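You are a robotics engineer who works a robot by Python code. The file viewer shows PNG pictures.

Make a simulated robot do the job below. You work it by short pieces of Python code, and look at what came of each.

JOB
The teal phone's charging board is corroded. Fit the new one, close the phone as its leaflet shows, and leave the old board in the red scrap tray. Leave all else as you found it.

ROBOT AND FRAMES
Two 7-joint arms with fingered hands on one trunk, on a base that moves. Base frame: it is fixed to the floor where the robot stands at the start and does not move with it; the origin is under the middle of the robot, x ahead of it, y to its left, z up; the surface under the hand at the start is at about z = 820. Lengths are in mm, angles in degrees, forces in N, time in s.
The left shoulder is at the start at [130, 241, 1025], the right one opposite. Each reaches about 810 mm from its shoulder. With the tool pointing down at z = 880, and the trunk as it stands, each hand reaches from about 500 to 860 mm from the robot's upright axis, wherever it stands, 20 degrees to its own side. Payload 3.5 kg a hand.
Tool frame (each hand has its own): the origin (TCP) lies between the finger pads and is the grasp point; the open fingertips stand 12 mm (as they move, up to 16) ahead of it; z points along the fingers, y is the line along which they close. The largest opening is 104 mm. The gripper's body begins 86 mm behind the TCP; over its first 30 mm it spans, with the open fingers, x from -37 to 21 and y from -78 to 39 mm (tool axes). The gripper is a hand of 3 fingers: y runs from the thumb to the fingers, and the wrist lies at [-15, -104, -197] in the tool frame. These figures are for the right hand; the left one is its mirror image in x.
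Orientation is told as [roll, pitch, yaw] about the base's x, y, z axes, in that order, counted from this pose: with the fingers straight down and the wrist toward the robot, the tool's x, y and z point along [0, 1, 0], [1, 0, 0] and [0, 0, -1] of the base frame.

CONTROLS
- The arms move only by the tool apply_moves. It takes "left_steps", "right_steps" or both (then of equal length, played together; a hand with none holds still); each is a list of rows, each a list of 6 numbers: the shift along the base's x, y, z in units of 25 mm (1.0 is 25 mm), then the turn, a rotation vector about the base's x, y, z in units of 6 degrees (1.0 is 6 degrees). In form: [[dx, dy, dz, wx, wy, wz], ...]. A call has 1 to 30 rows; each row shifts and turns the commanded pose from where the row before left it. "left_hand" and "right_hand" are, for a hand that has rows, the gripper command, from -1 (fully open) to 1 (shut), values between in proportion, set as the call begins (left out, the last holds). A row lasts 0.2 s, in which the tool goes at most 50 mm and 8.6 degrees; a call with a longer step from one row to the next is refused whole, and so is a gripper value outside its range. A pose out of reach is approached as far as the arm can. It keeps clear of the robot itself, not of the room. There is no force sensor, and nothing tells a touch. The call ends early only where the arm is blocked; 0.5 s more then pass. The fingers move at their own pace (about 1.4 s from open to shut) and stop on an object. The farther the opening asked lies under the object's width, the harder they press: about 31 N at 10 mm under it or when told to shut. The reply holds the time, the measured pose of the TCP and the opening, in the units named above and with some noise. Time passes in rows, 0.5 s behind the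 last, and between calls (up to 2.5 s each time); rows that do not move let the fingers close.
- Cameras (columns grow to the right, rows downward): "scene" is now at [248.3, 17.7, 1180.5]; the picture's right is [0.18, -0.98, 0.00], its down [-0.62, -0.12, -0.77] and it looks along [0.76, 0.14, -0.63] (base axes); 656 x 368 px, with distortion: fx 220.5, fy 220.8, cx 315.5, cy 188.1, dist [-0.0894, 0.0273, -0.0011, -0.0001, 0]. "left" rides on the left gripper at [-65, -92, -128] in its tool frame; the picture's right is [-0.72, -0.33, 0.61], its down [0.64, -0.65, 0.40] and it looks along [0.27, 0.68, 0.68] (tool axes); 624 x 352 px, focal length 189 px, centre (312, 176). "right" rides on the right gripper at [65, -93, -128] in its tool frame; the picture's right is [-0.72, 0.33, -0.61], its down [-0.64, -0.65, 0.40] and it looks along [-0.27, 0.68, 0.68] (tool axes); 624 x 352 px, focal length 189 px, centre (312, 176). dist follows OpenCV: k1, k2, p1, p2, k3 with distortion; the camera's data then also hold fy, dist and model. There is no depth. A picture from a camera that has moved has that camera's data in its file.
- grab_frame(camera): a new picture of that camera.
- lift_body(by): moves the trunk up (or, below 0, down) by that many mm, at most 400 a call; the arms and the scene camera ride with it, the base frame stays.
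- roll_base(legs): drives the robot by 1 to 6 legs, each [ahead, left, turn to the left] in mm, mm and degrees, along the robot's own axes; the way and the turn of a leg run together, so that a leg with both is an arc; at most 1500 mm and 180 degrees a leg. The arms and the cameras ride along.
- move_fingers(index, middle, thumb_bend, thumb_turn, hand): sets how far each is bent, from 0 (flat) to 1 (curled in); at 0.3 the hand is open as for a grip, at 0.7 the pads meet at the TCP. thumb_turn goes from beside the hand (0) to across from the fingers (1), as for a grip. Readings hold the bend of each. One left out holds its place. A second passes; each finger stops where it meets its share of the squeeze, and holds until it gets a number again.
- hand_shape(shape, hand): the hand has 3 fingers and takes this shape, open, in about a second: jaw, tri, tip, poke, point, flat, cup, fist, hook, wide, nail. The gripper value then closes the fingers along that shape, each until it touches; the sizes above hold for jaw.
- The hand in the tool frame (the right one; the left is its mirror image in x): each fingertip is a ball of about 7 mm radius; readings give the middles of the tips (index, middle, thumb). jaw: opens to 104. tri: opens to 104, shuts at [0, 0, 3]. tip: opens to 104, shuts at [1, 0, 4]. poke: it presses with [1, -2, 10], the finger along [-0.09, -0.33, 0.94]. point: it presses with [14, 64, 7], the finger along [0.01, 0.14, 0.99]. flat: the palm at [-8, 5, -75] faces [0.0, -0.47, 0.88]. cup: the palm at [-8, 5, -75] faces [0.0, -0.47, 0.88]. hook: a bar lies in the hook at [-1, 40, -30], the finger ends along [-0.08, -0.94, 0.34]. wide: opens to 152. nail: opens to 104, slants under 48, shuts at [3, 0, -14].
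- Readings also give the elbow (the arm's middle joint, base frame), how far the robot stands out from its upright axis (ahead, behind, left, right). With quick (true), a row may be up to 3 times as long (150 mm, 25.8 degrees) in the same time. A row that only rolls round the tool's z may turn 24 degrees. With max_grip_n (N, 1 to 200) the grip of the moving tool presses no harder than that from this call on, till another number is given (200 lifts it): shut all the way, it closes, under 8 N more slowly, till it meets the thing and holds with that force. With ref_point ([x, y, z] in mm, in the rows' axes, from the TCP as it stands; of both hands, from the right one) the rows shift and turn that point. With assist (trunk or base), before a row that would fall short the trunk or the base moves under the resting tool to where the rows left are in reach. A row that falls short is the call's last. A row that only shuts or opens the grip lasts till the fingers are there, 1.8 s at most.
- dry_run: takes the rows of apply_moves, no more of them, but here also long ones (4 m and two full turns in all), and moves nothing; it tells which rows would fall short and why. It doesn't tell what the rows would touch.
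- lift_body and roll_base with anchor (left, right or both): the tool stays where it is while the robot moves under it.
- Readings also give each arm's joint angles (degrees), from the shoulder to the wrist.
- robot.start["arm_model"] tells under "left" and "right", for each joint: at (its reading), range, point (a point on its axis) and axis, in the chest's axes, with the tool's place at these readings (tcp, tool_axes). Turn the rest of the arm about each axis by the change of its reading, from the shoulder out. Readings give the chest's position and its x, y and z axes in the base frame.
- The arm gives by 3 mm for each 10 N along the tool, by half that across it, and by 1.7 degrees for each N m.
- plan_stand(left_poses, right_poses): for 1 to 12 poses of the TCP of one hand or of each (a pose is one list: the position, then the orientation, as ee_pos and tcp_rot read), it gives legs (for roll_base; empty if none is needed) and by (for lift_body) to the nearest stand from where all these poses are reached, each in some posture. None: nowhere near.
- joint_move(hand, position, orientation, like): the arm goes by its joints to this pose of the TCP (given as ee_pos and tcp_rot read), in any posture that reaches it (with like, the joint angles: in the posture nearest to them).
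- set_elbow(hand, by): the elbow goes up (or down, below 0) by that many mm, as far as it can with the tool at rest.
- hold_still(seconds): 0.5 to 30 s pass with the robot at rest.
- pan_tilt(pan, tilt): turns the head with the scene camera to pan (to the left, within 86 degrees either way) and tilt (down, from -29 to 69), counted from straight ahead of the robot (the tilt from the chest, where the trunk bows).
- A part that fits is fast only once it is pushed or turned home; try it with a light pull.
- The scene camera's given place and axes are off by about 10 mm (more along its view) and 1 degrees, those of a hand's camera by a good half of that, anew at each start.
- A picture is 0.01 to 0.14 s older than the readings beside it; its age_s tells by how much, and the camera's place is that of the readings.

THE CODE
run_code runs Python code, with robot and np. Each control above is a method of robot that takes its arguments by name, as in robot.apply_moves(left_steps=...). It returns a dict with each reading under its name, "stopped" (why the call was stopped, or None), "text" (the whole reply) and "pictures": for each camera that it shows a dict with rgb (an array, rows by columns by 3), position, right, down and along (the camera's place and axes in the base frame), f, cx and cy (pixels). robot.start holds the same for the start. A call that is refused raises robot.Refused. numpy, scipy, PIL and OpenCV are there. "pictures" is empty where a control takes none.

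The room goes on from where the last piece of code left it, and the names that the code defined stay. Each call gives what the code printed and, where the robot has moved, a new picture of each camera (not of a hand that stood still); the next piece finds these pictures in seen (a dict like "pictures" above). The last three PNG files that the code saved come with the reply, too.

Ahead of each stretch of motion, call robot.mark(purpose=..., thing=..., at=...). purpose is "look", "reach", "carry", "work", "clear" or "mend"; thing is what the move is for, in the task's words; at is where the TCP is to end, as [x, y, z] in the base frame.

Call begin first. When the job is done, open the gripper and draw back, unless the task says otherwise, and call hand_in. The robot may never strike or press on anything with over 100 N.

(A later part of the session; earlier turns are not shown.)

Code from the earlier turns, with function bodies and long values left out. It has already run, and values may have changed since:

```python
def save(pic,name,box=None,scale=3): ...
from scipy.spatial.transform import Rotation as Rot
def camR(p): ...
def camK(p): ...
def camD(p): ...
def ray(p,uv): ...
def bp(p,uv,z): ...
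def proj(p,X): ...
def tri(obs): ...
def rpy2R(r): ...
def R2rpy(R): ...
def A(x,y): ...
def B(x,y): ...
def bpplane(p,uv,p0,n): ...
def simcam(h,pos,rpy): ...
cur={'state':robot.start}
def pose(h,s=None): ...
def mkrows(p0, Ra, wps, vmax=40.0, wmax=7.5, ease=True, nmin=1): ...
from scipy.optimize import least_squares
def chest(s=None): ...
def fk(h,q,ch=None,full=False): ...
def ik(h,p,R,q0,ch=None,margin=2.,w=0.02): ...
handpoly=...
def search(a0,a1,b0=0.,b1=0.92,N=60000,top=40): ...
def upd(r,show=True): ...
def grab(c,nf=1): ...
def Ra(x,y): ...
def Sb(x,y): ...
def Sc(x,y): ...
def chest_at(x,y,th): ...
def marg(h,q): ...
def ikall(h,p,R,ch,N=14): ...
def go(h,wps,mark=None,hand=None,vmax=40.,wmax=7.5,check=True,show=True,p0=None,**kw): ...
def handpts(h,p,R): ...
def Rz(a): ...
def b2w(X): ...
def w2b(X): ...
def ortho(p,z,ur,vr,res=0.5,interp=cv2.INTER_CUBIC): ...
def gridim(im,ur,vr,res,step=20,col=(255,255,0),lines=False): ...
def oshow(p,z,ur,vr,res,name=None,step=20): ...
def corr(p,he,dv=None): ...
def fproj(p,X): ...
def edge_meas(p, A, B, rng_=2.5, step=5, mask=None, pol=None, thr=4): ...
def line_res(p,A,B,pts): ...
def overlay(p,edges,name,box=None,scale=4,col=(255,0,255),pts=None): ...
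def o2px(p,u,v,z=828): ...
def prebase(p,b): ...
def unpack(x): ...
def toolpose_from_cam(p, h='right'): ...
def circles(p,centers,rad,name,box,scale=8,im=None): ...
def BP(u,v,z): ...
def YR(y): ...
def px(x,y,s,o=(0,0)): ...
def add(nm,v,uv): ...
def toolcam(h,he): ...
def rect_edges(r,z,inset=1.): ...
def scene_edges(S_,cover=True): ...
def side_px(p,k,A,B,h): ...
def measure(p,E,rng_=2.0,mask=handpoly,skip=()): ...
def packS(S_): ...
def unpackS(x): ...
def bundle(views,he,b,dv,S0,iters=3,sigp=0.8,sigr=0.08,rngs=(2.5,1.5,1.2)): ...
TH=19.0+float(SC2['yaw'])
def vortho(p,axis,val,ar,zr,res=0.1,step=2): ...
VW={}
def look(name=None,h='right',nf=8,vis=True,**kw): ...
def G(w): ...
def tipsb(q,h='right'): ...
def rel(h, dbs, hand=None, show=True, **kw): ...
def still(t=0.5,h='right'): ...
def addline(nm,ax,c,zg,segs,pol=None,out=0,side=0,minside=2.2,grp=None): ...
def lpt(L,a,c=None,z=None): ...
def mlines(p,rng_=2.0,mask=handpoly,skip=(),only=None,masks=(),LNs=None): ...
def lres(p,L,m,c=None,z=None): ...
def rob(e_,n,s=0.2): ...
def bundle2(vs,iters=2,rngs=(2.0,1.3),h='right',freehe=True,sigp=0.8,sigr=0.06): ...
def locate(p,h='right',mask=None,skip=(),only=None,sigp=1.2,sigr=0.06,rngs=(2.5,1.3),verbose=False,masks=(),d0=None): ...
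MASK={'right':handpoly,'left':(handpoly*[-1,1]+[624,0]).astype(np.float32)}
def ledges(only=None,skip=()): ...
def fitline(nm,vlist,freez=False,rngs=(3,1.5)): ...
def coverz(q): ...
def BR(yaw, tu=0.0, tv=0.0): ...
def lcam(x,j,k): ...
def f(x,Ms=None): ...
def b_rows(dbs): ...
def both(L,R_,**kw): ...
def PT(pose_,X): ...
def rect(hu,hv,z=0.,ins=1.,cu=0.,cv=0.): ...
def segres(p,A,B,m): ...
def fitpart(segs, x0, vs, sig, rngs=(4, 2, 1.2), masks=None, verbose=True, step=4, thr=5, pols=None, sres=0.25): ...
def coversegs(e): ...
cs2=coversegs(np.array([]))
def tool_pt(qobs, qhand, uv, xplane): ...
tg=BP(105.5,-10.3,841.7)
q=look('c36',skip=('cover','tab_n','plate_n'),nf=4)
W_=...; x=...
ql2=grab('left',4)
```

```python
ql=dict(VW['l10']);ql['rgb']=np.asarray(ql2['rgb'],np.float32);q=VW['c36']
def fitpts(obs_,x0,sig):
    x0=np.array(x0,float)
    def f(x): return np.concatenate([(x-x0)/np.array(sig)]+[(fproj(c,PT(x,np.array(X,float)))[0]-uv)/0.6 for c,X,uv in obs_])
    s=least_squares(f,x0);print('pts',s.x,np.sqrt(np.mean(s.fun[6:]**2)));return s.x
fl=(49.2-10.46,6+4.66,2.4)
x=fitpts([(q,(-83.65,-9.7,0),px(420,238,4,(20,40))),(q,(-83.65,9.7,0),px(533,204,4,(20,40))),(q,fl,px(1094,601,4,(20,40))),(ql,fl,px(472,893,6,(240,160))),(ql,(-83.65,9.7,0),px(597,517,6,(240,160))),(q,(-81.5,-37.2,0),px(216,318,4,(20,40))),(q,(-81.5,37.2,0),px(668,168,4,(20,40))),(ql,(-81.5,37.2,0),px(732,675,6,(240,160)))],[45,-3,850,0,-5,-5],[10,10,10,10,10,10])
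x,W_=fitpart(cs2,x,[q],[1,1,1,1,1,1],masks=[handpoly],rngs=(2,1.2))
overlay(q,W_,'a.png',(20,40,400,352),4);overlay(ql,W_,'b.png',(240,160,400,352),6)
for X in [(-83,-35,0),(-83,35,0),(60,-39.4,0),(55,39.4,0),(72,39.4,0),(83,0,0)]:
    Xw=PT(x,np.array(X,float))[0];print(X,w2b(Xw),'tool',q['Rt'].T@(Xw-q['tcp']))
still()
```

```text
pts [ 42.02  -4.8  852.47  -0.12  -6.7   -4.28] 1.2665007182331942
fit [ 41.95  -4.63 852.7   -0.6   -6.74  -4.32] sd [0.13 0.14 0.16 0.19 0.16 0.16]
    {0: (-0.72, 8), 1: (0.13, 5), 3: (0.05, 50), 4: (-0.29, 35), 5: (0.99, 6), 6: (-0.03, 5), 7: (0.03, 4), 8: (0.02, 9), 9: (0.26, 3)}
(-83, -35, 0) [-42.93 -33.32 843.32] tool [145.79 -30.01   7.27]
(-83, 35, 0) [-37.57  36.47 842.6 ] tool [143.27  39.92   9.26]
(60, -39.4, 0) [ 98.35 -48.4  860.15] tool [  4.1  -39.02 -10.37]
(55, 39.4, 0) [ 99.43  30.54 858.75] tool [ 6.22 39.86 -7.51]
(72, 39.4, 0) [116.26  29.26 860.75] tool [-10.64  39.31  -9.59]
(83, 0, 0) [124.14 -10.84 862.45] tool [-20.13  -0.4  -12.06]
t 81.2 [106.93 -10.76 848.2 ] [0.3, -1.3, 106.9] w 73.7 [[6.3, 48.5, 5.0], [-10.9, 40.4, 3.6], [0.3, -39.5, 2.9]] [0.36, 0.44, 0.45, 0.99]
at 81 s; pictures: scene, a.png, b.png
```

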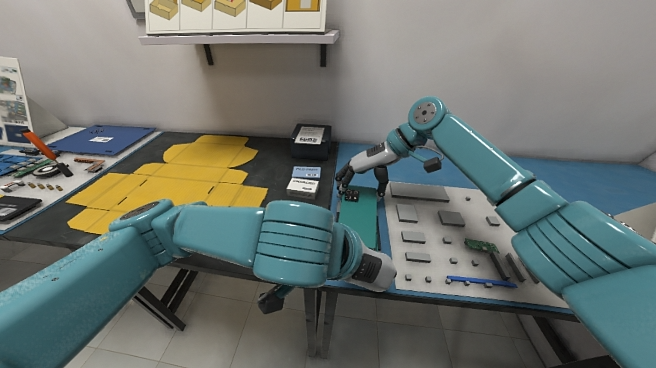

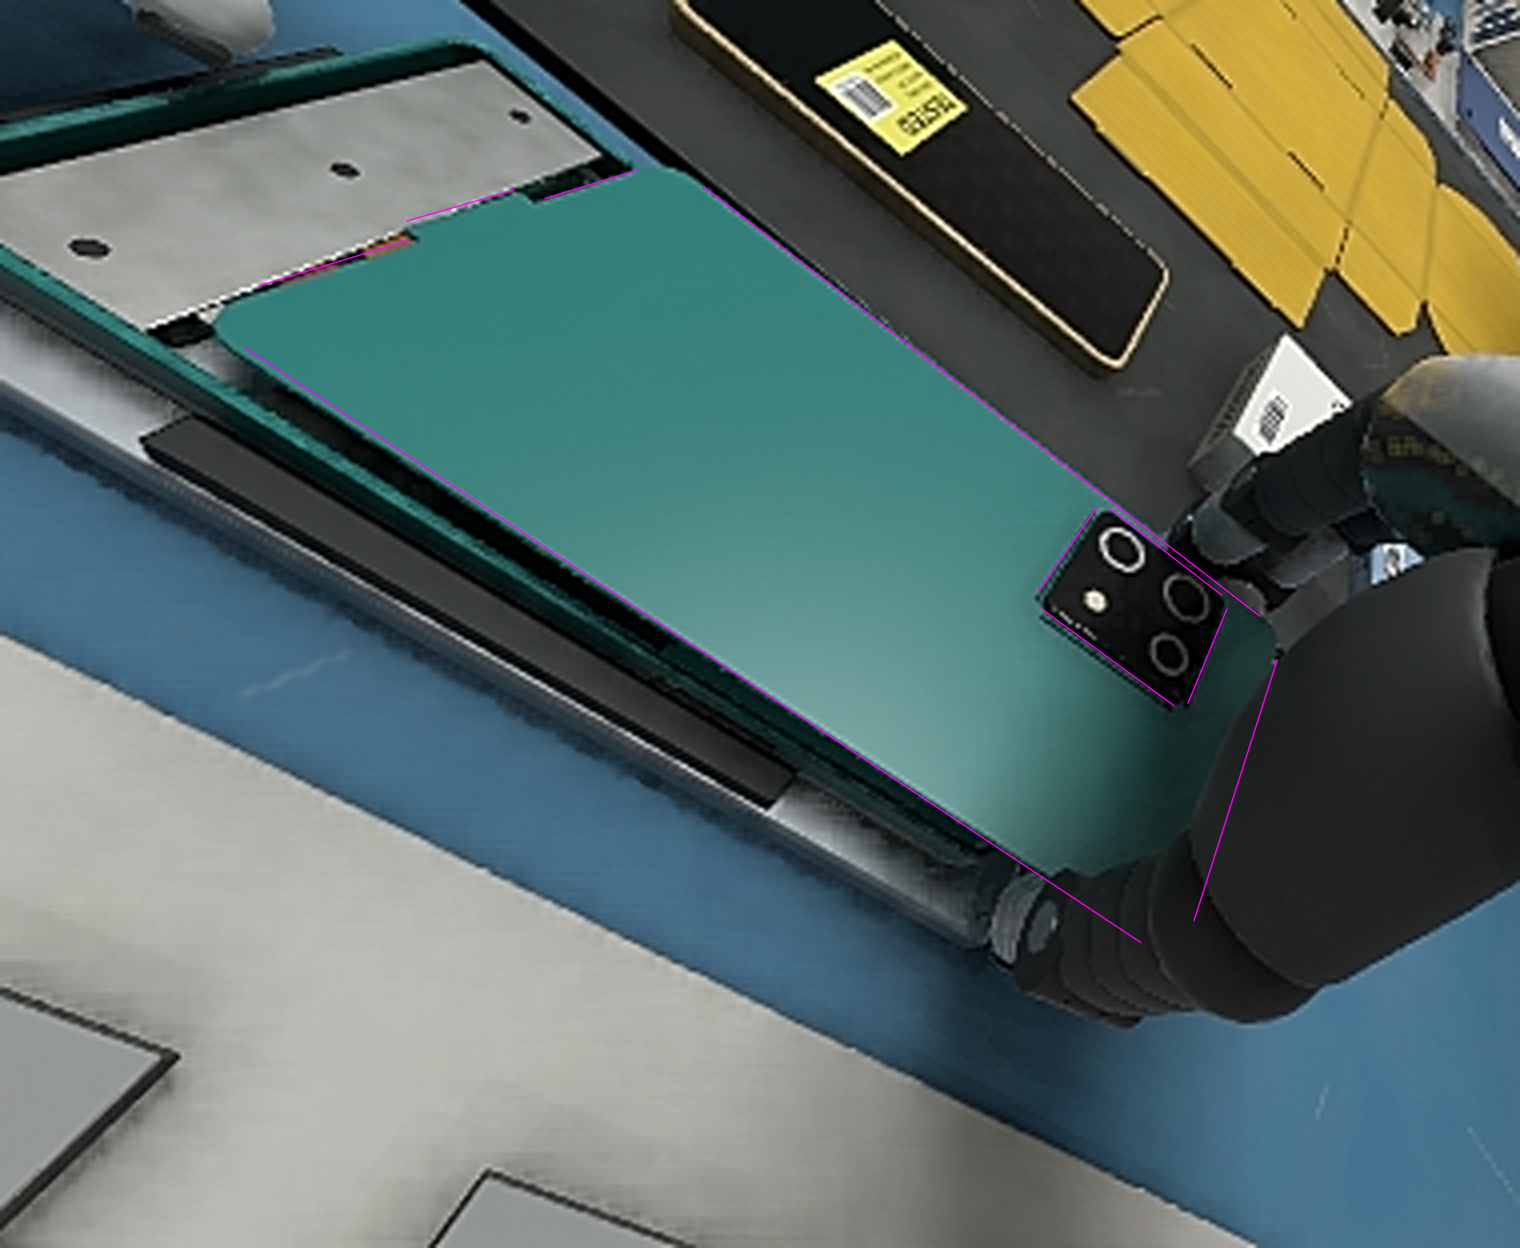

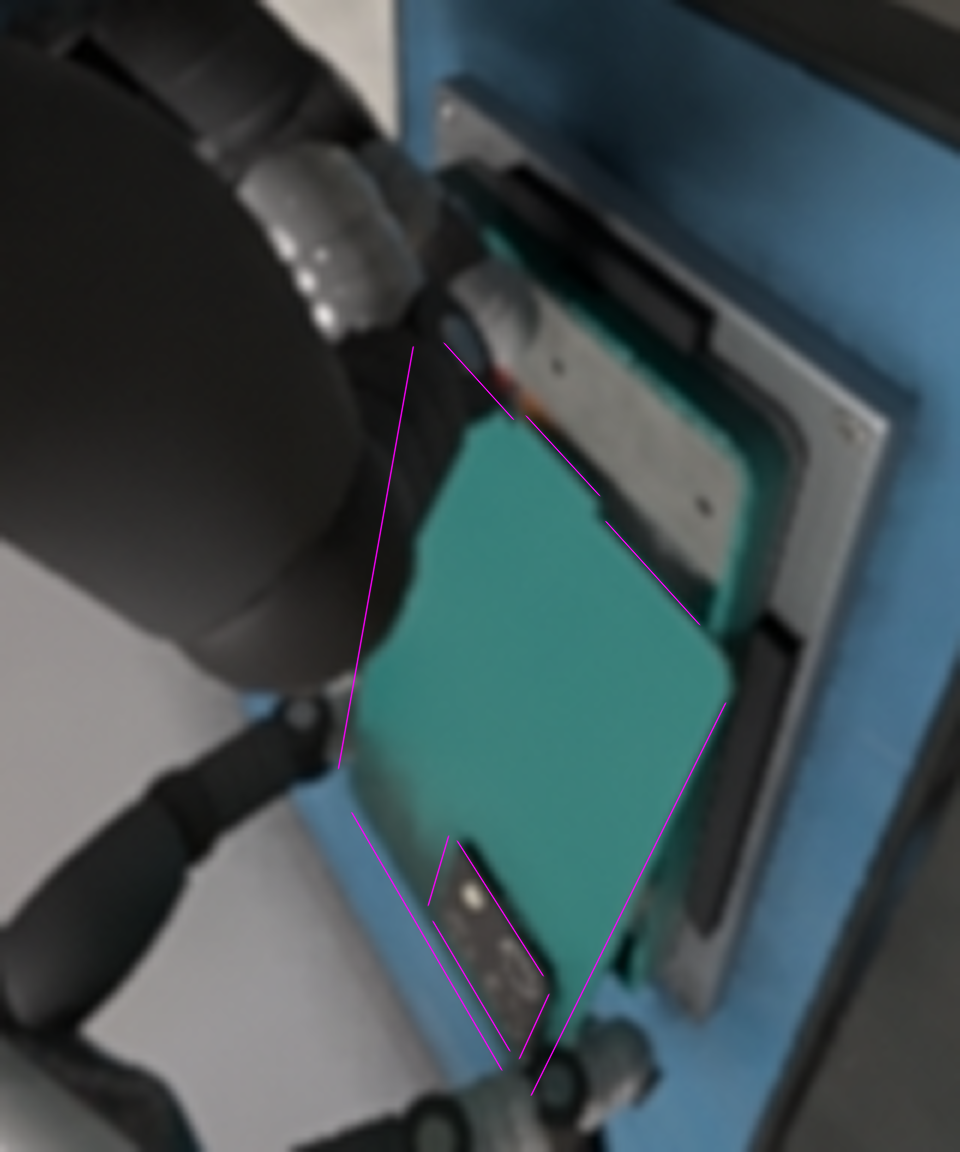

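```python
robot.mark(purpose='carry',thing='back cover of the teal phone',at=BP(104,-9.4,858).tolist())
xprev=x.copy();qprev=q
def carried(xprev,qprev,q):
    Rp=Rz(TH)@Rot.from_euler('xyz',xprev[3:6],degrees=True).as_matrix();pp=b2w(xprev[:3])
    T=q['Rt']@qprev['Rt'].T;pn=q['tcp']+T@(pp-qprev['tcp']);return np.concatenate([w2b(pn),Rot.from_matrix(Rz(-TH)@T@Rp).as_euler('xyz',degrees=True)])
rel('right',[(0,0,2,0,1.5,0)]*4,hand=1,max_grip_n=18)
q=look('c37',skip=('cover','tab_n','plate_n'),nf=4);print(tipsb(q))
xe=carried(xprev,qprev,q);print('if rigid',xe)
overlay(q,[PT(xe,np.array(s)) for s in cs2],'a.png',(20,20,400,352),4);ql2=grab('left',4);save(ql2,'b.png',(240,160,400,352),6)
```

```text
t 82.6 stop None [108.64 -11.04 857.6 ] [6.1, -1.1, 106.8] w 70.2 [[7.9, 49.9, 4.8], [-11.0, 38.4, 3.1], [0.1, -37.4, 2.9]]
look c37 tcp(b) [106.49  -9.26 857.48] rpy [ 6.05 -1.01 87.52] | cam [107.51  -9.09 858.05] | read [108.64 -11.04 857.6 ] d [-0.78 -0.54 -0.59  0.01  0.02  0.05]
[[100.3   41.02 854.41]
 [118.76  28.71 853.91]
 [104.48 -46.55 853.95]]
if rigid [ 44.99  -4.47 865.96  -0.83  -0.96  -4.35]
at 83 s; pictures: scene, right, a.png, b.png
```

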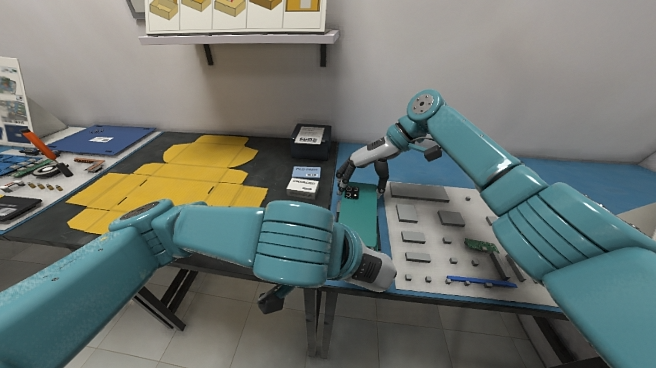

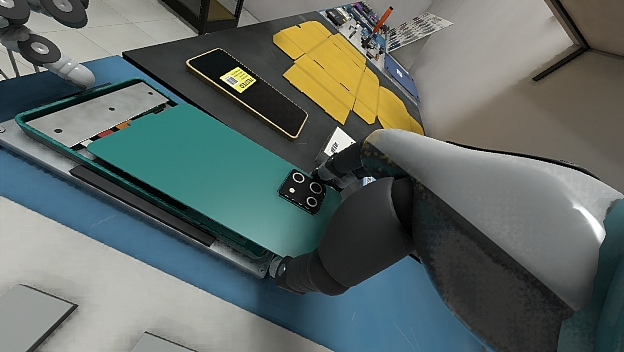

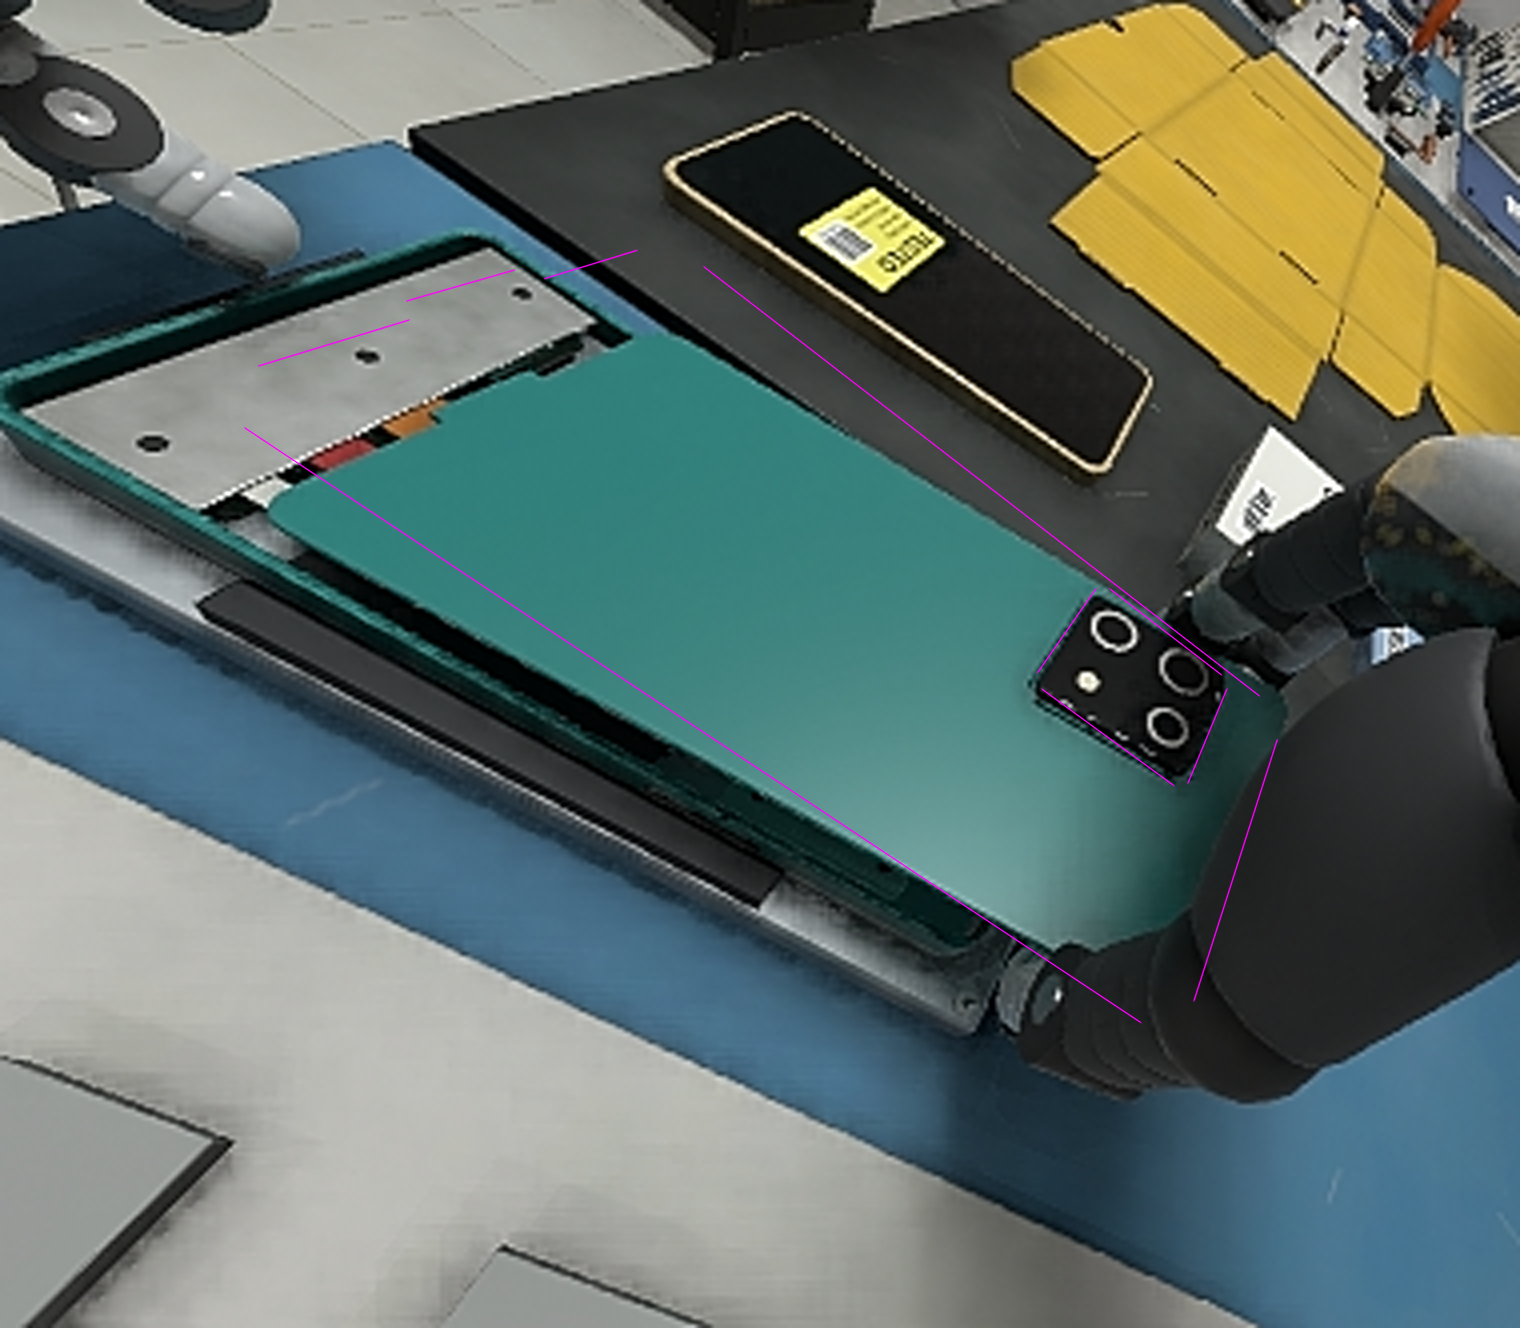

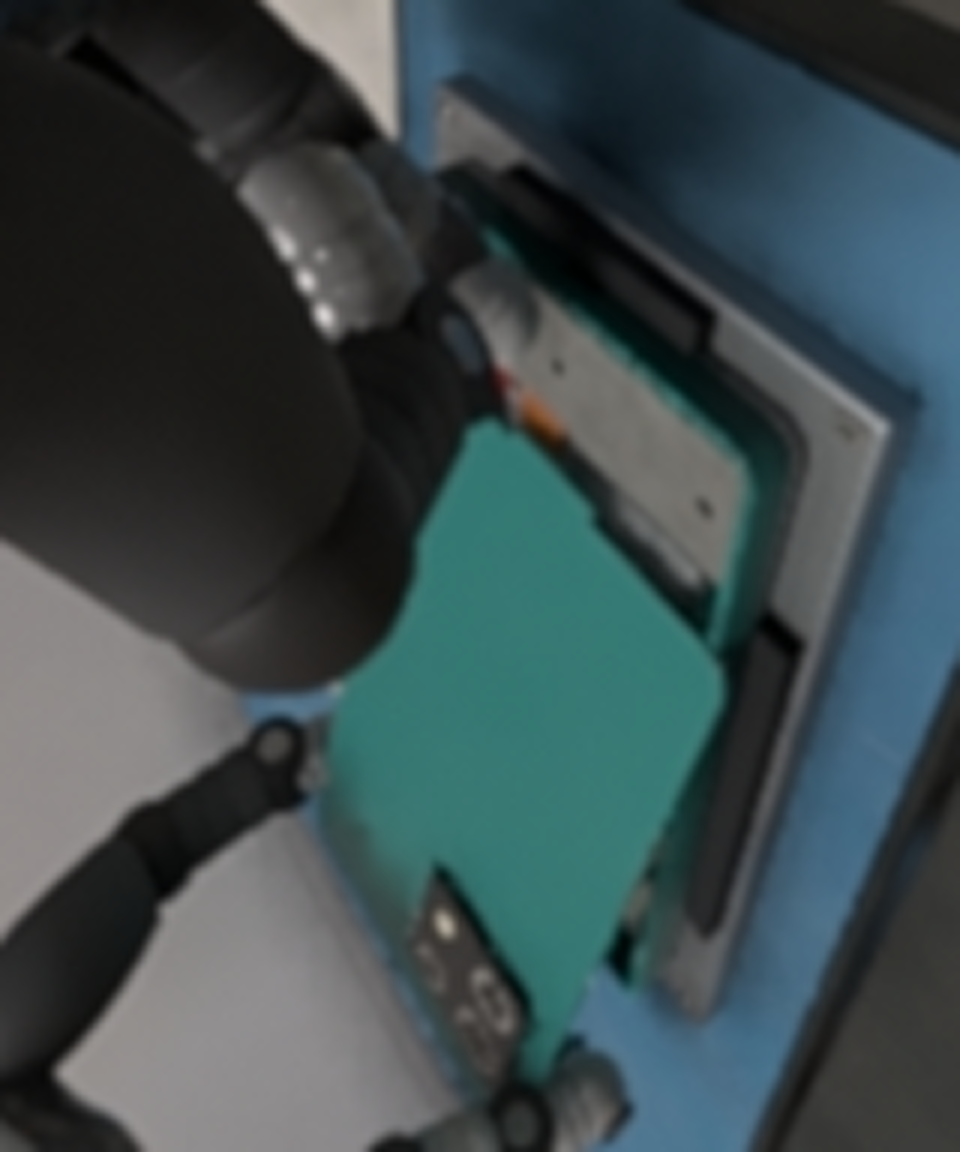

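```python
q=VW['c37'];ql=dict(VW['l10']);ql['rgb']=np.asarray(ql2['rgb'],np.float32)
x=fitpts([(q,(-83.65,-9.7,0),px(442,424,4,(20,20))),(q,(-83.65,9.7,0),px(541,377,4,(20,20))),(q,fl,px(1088,681,4,(20,20))),(ql,fl,px(446,924,6,(240,160))),(ql,(-83.65,9.7,0),px(594,527,6,(240,160))),(q,(-81.5,-37.2,0),px(268,510,4,(20,20))),(q,(-81.5,37.2,0),px(668,336,4,(20,20))),(ql,(-81.5,37.2,0),px(722,688,6,(240,160)))],[45,-3,850,0,-5,-5],[10,10,10,10,10,10])
x,W_=fitpart(cs2,x,[q],[1,1,1,1,1,1],masks=[handpoly],rngs=(2,1.2))
overlay(q,W_,'a.png',(20,20,400,352),4)
def partR(x): return Rz(TH)@Rot.from_euler('xyz',x[3:6],degrees=True).as_matrix()@Rz(-TH)
RLg=partR(x)@YR(-90);tLg=PT(x,np.array([6,0,-0.8+1.7]))[0];print(w2b(tLg))
pl=VW['l10']
up1=pl['tcp']+Rz(TH)@[-5,15,45]
rows1=mkrows(pl['tcp'],pl['Rt'],[(up1,BR(-98,25,0))],vmax=20)
pre=tLg+Rz(TH)@[-10,0,28]
rows2=mkrows(up1,BR(-98,25,0),[(pre,RLg)],vmax=25)
rows3=mkrows(pre,RLg,[(tLg,RLg),(tLg+[0,0,15],RLg),(BP(14,-124,865),YR(-90)),(BP(14,-124,836),YR(-90))],vmax=45)
print(len(rows1+rows2+rows3),robot.dry_run(left_steps=rows1+rows2+rows3)['text'])
```

```text
pts [ 45.72  -4.79 857.47  -0.28 -10.23  -3.7 ] 1.4240067641448049
fit [ 45.65  -4.49 857.42  -0.42 -10.03  -3.36] sd [0.11 0.17 0.2  0.18 0.18 0.16]
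    {0: (-0.06, 8), 1: (-0.25, 5), 3: (-0.38, 55), 4: (-0.1, 33), 5: (0.27, 5), 6: (-0.01, 4), 7: (-0.0, 3), 8: (-0.0, 9), 9: (0.6, 3)}
[ 51.39  -4.82 859.35]
17 every row is in reach
left fingertips at the last pose, as now bent (base frame): [[701.0, 58.0, 830.0], [712.0, 64.0, 880.0], [698.0, 59.0, 874.0]]
at 83 s; pictures: scene, a.png
```

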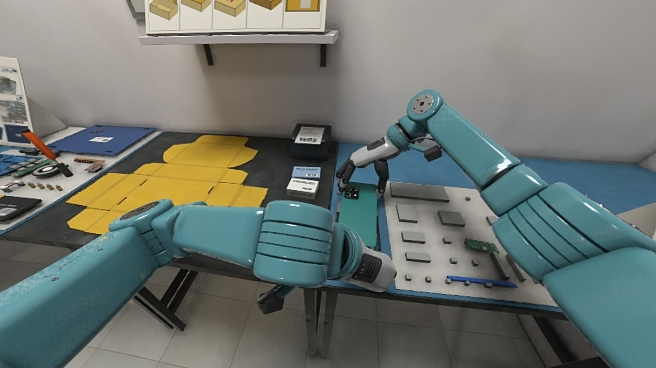

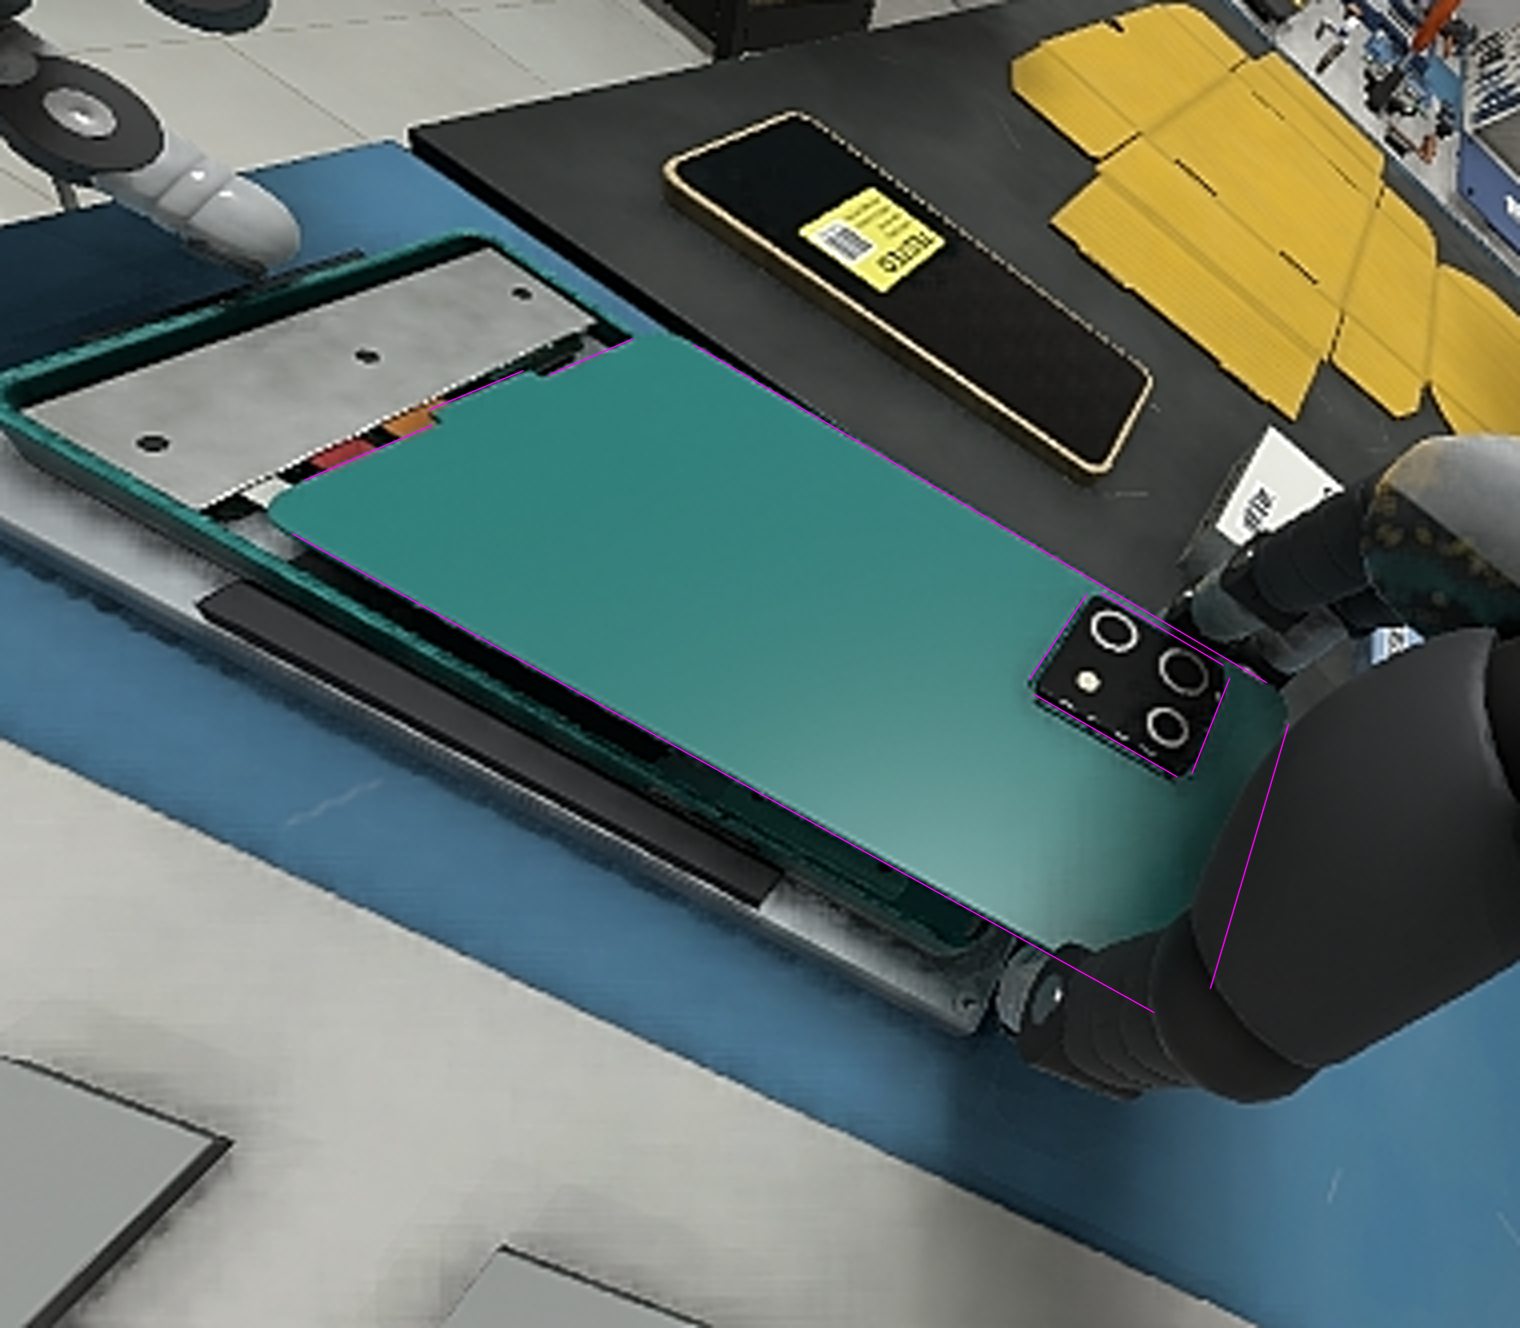

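```python
import inspect
pS=grab('scene',4);pR=grab('right',8);pL=grab('left',8)
save(pS,'s.png',None,2);save(pR,'r.png',None,2);save(pL,'l.png',None,2)
print(cur['state']['left_ee_pos'],cur['state']['right_ee_pos'])
print(len(rows1),len(rows2),len(rows3),w2b(up1),w2b(pre),w2b(tLg),R2rpy(Rz(-TH)@RLg))
print(np.round(rows1,2));print(np.round(rows2,2));print(np.round(rows3,2))
```

```text
[581.1, 141.4, 855.3] [756.2, 195.4, 857.6]
5 6 6 [-80.44   9.16 902.15] [ 41.39  -4.82 887.35] [ 51.39  -4.82 859.35] [ 10.03  -0.41 -93.44]
[[-0.05  0.07  0.25 -0.34  0.36  0.15]
 [-0.1   0.13  0.45 -0.62  0.66  0.26]
 [-0.1   0.13  0.45 -0.62  0.66  0.26]
 [-0.1   0.13  0.45 -0.62  0.66  0.26]
 [-0.04  0.06  0.2  -0.28  0.3   0.12]]
[[ 0.53  0.12 -0.07 -0.13  0.25  0.08]
 [ 0.96  0.22 -0.12 -0.24  0.45  0.14]
 [ 0.96  0.22 -0.12 -0.24  0.45  0.14]
 [ 0.96  0.22 -0.12 -0.24  0.45  0.14]
 [ 0.96  0.22 -0.12 -0.24  0.45  0.14]
 [ 0.43  0.1  -0.05 -0.11  0.2   0.06]]
[[ 0.28  0.1  -0.82  0.    0.    0.  ]
 [ 0.12 -0.64  0.25 -0.06  0.22  0.08]
 [ 0.05 -1.59 -0.12 -0.14  0.51  0.18]
 [ 0.05 -1.59 -0.12 -0.14  0.51  0.18]
 [ 0.04 -1.14 -0.53 -0.1   0.37  0.13]
 [ 0.    0.   -0.72  0.    0.    0.  ]]
at 83 s; pictures: s.png, r.png, l.png
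```

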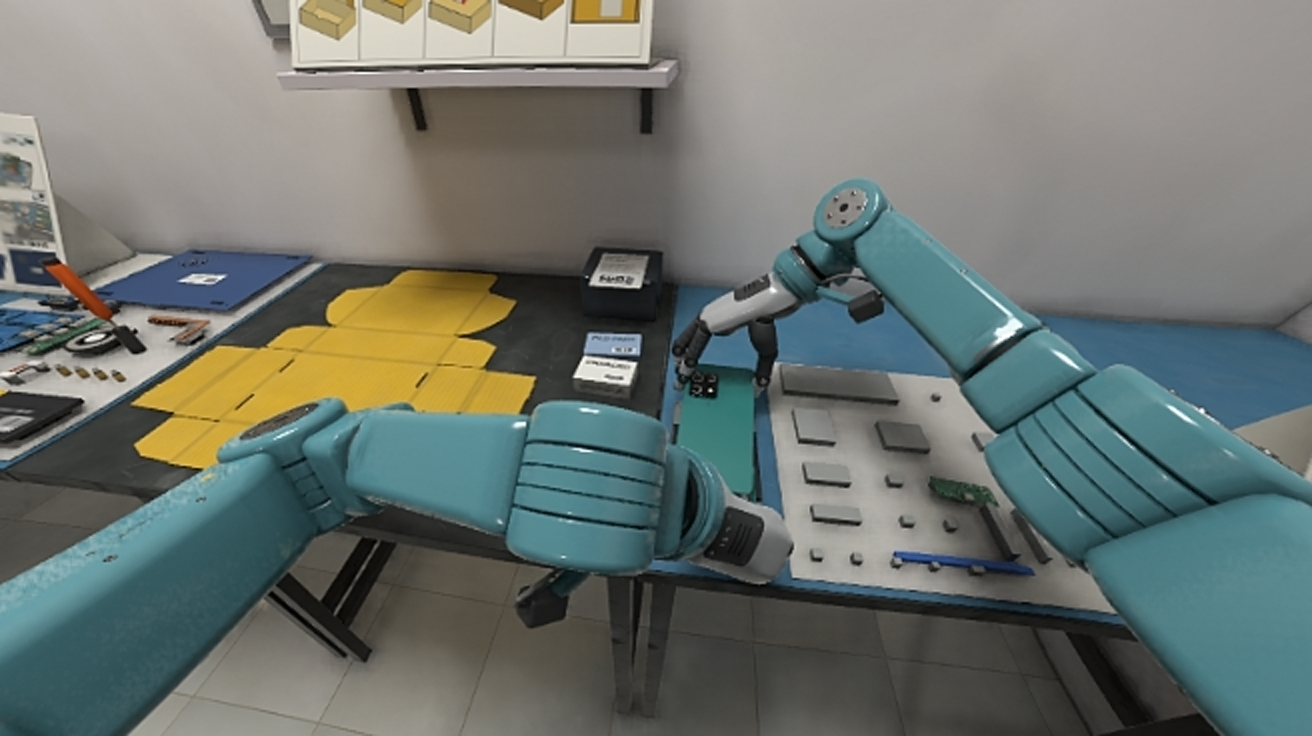

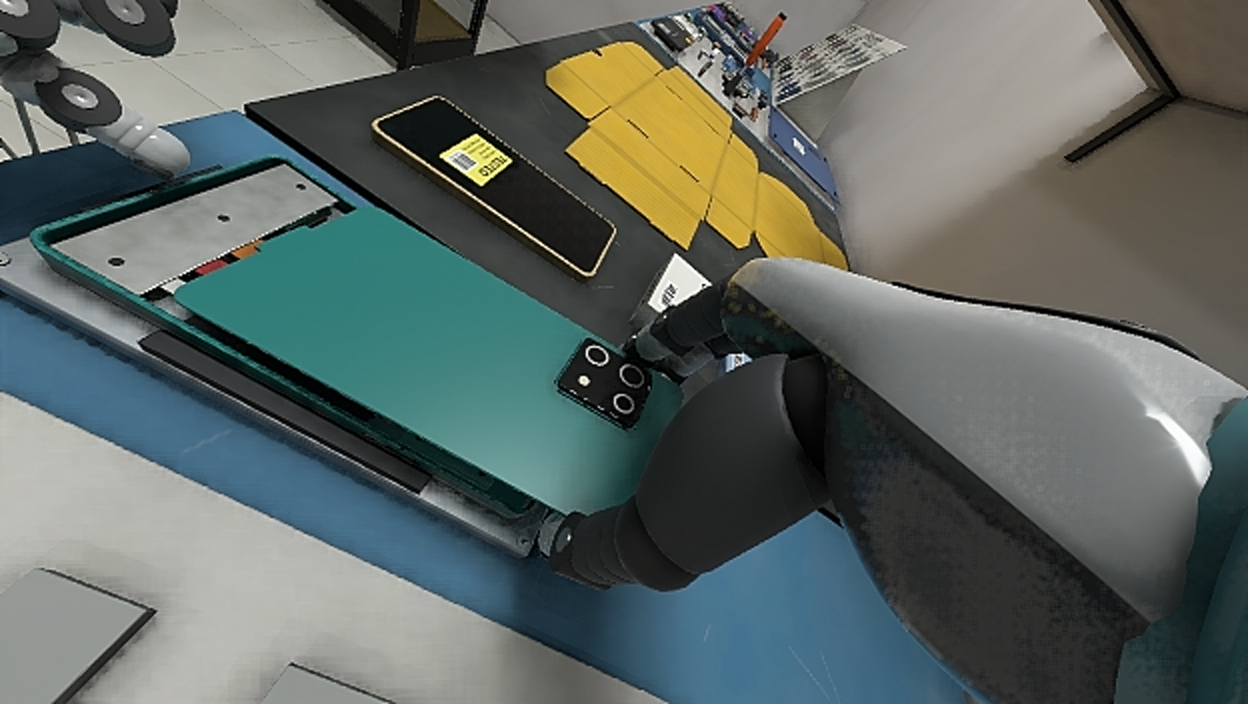

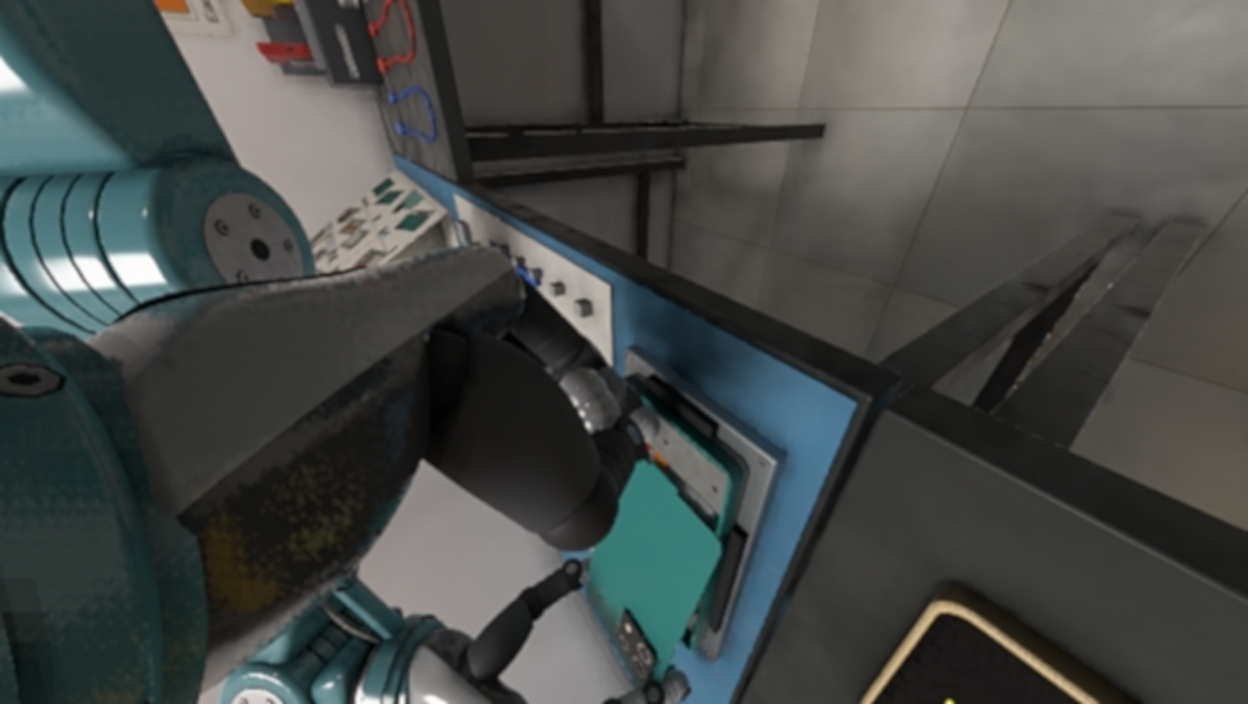

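```python
robot.mark(purpose='reach',thing='back cover',at=[float(a) for a in tLg])
upd(robot.apply_moves(left_steps=rows1),False)
upd(robot.hand_shape(shape='jaw',hand='left'),False)
r=upd(robot.apply_moves(left_steps=rows2,left_hand=G(99)))
ql=look('l11','left',only=('mat_l','mat_n','tab_n','tab_l'))
qr=look('c40',skip=('cover','tab_n','plate_n'))
save(ql,'l.png',None,2);save(qr,'r.png',None,2)
print(tipsb(ql,'left'))
```

```text
t 86.8 stopped None
  left [692.5, 180.8, 884.3] [9.9, -0.6, -74.2] w 99.6 jaw q [89.2, 11.5, -50.7, 82.5, 77.0, -83.9, -34.2]
  right [756.2, 195.1, 857.4] [6.1, -1.1, 106.8] w 70.1 jaw q [102.1, 3.1, -60.9, 33.1, 98.7, -86.9, -59.5]
look l11 tcp(b) [ 42.29  -5.48 886.72] rpy [  9.95  -0.49 -93.45] | cam [ 42.69  -3.96 884.83] | read [ 43.68  -3.82 884.3 ] d [ 0.06 -1.7   1.89 -0.02  0.02  0.09]
look c40 tcp(b) [106.49  -9.37 857.43] rpy [ 6.01 -1.   87.5 ] | cam [107.55  -9.43 857.86] | read [108.54 -11.32 857.4 ] d [-0.89 -0.35 -0.46  0.02  0.02  0.05]
[[ 33.84 -60.01 881.81]
 [ 50.63 -63.11 884.8 ]
 [ 46.39  51.46 884.21]]
at 87 s; pictures: scene, left, l.png, r.png
```

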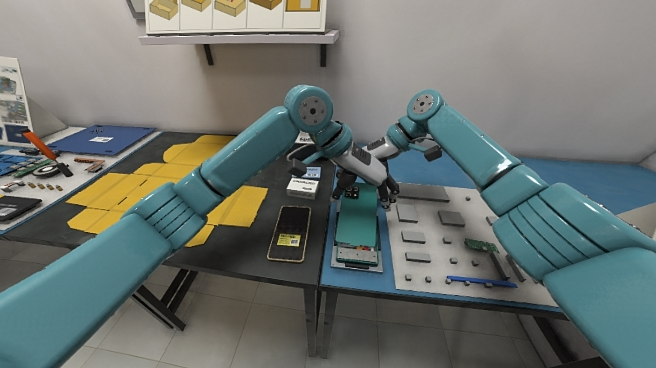

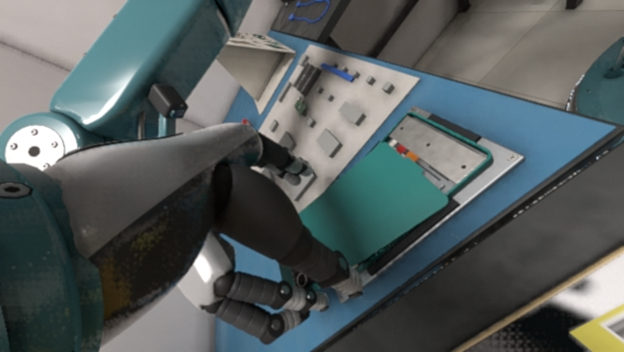

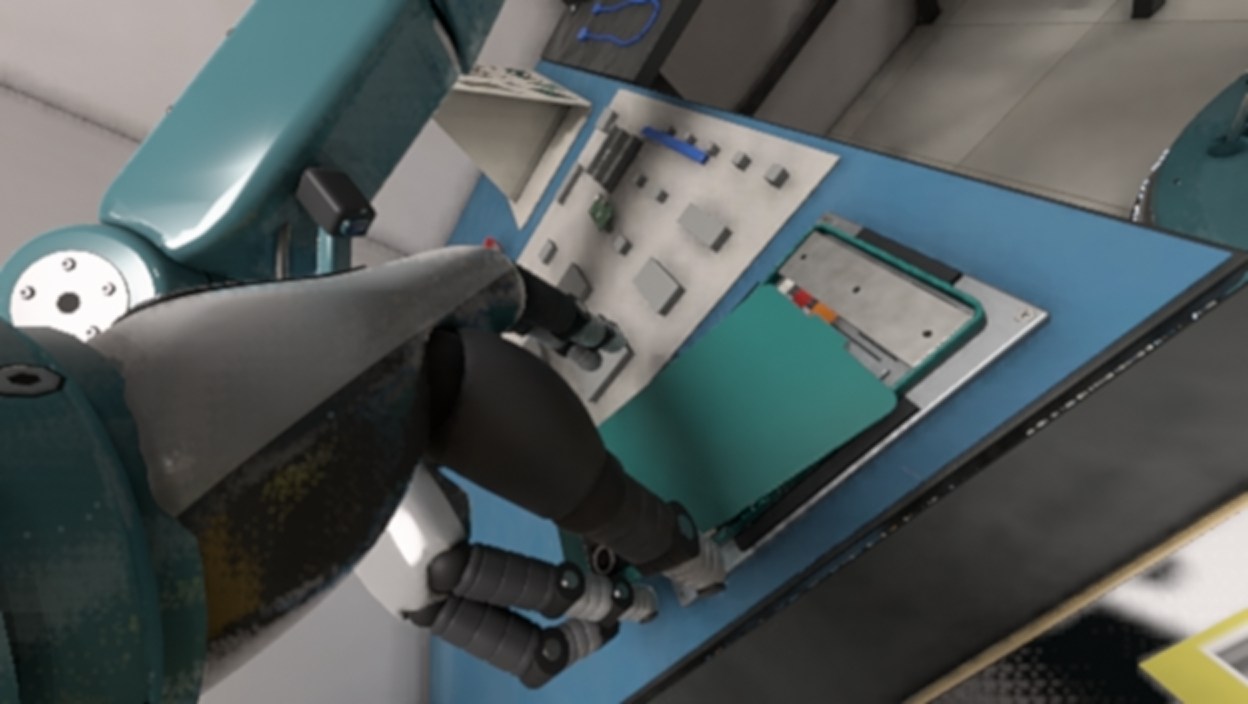

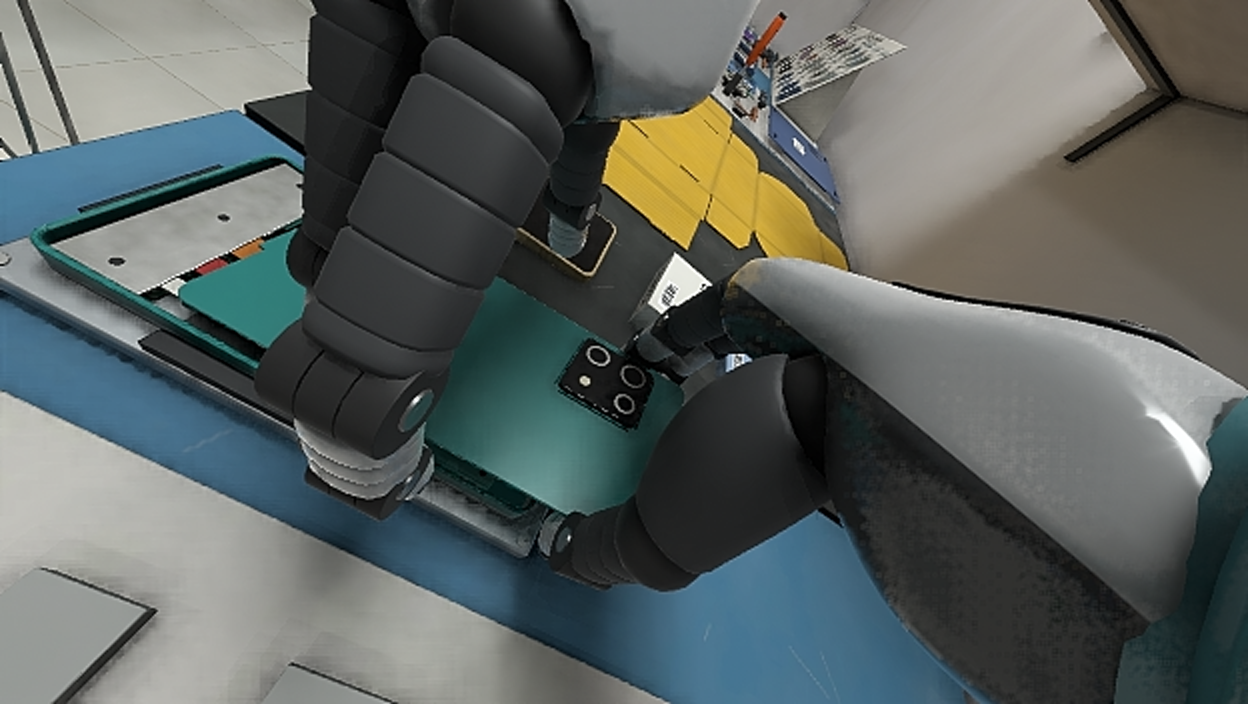

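```python
print(cs2)
print(x)
xn,Wn=fitpart(cs2,x[:6],[qr,ql],[2,1.5,1,0.7,0.7,1],masks=[MASK['right'],MASK['left']],rngs=(3,2,1.2))
overlay(qr,Wn,'r.png',(60,60,380,300),4);overlay(ql,Wn,'l.png',(280,100,500,330),5)
```

```text
[((-83.65, -31.4, 0), (-83.65, -11.5, 0)), ((-83.65, 11.5, 0), (-83.65, 31.4, 0)), ((83.65, -31.4, 0), (83.65, 31.4, 0)), ((-75.65, -39.4, 0), (75.65, -39.4, 0)), ((-75.65, 39.4, 0), (75.65, 39.4, 0)), ((-86.95, -9, 0), (-86.95, 9, 0)), ((np.float64(28.959560976015773), np.float64(3.985182791006828), np.float64(2.28071106345863)), (np.float64(28.959560976015773), np.float64(32.2988731295014), np.float64(2.28071106345863))), ((np.float64(66.38708743876813), np.float64(3.985182791006828), np.float64(2.28071106345863)), (np.float64(66.38708743876813), np.float64(32.2988731295014), np.float64(2.28071106345863))), ((np.float64(31.459560976015773), np.float64(1.485182791006828), np.float64(2.28071106345863)), (np.float64(63.887087438768134), np.float64(1.485182791006828), np.float64(2.28071106345863))), ((np.float64(31.459560976015773), np.float64(34.7988731295014), np.float64(2.28071106345863)), (np.float64(63.887087438768134), np.float64(34.7988731295014), np.float64(2.28071106345863)))]
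[ 45.65  -4.49 857.42  -0.42 -10.03  -3.36]
fit [ 46.31  -3.36 857.09  -0.79  -9.73  -3.93] sd [0.08 0.08 0.1  0.16 0.1  0.09]
    {0: (-0.06, 8), 1: (-0.74, 1), 3: (0.01, 24), 4: (-0.11, 18), 5: (0.03, 5), 6: (-0.35, 5), 7: (0.11, 3), 8: (0.19, 9), 9: (0.52, 3)}
    {0: (0.23, 4), 1: (-0.04, 6), 2: (0.13, 1), 3: (0.18, 15), 4: (-0.3, 28), 5: (0.42, 4)}
at 87 s; pictures: r.png, l.png
```

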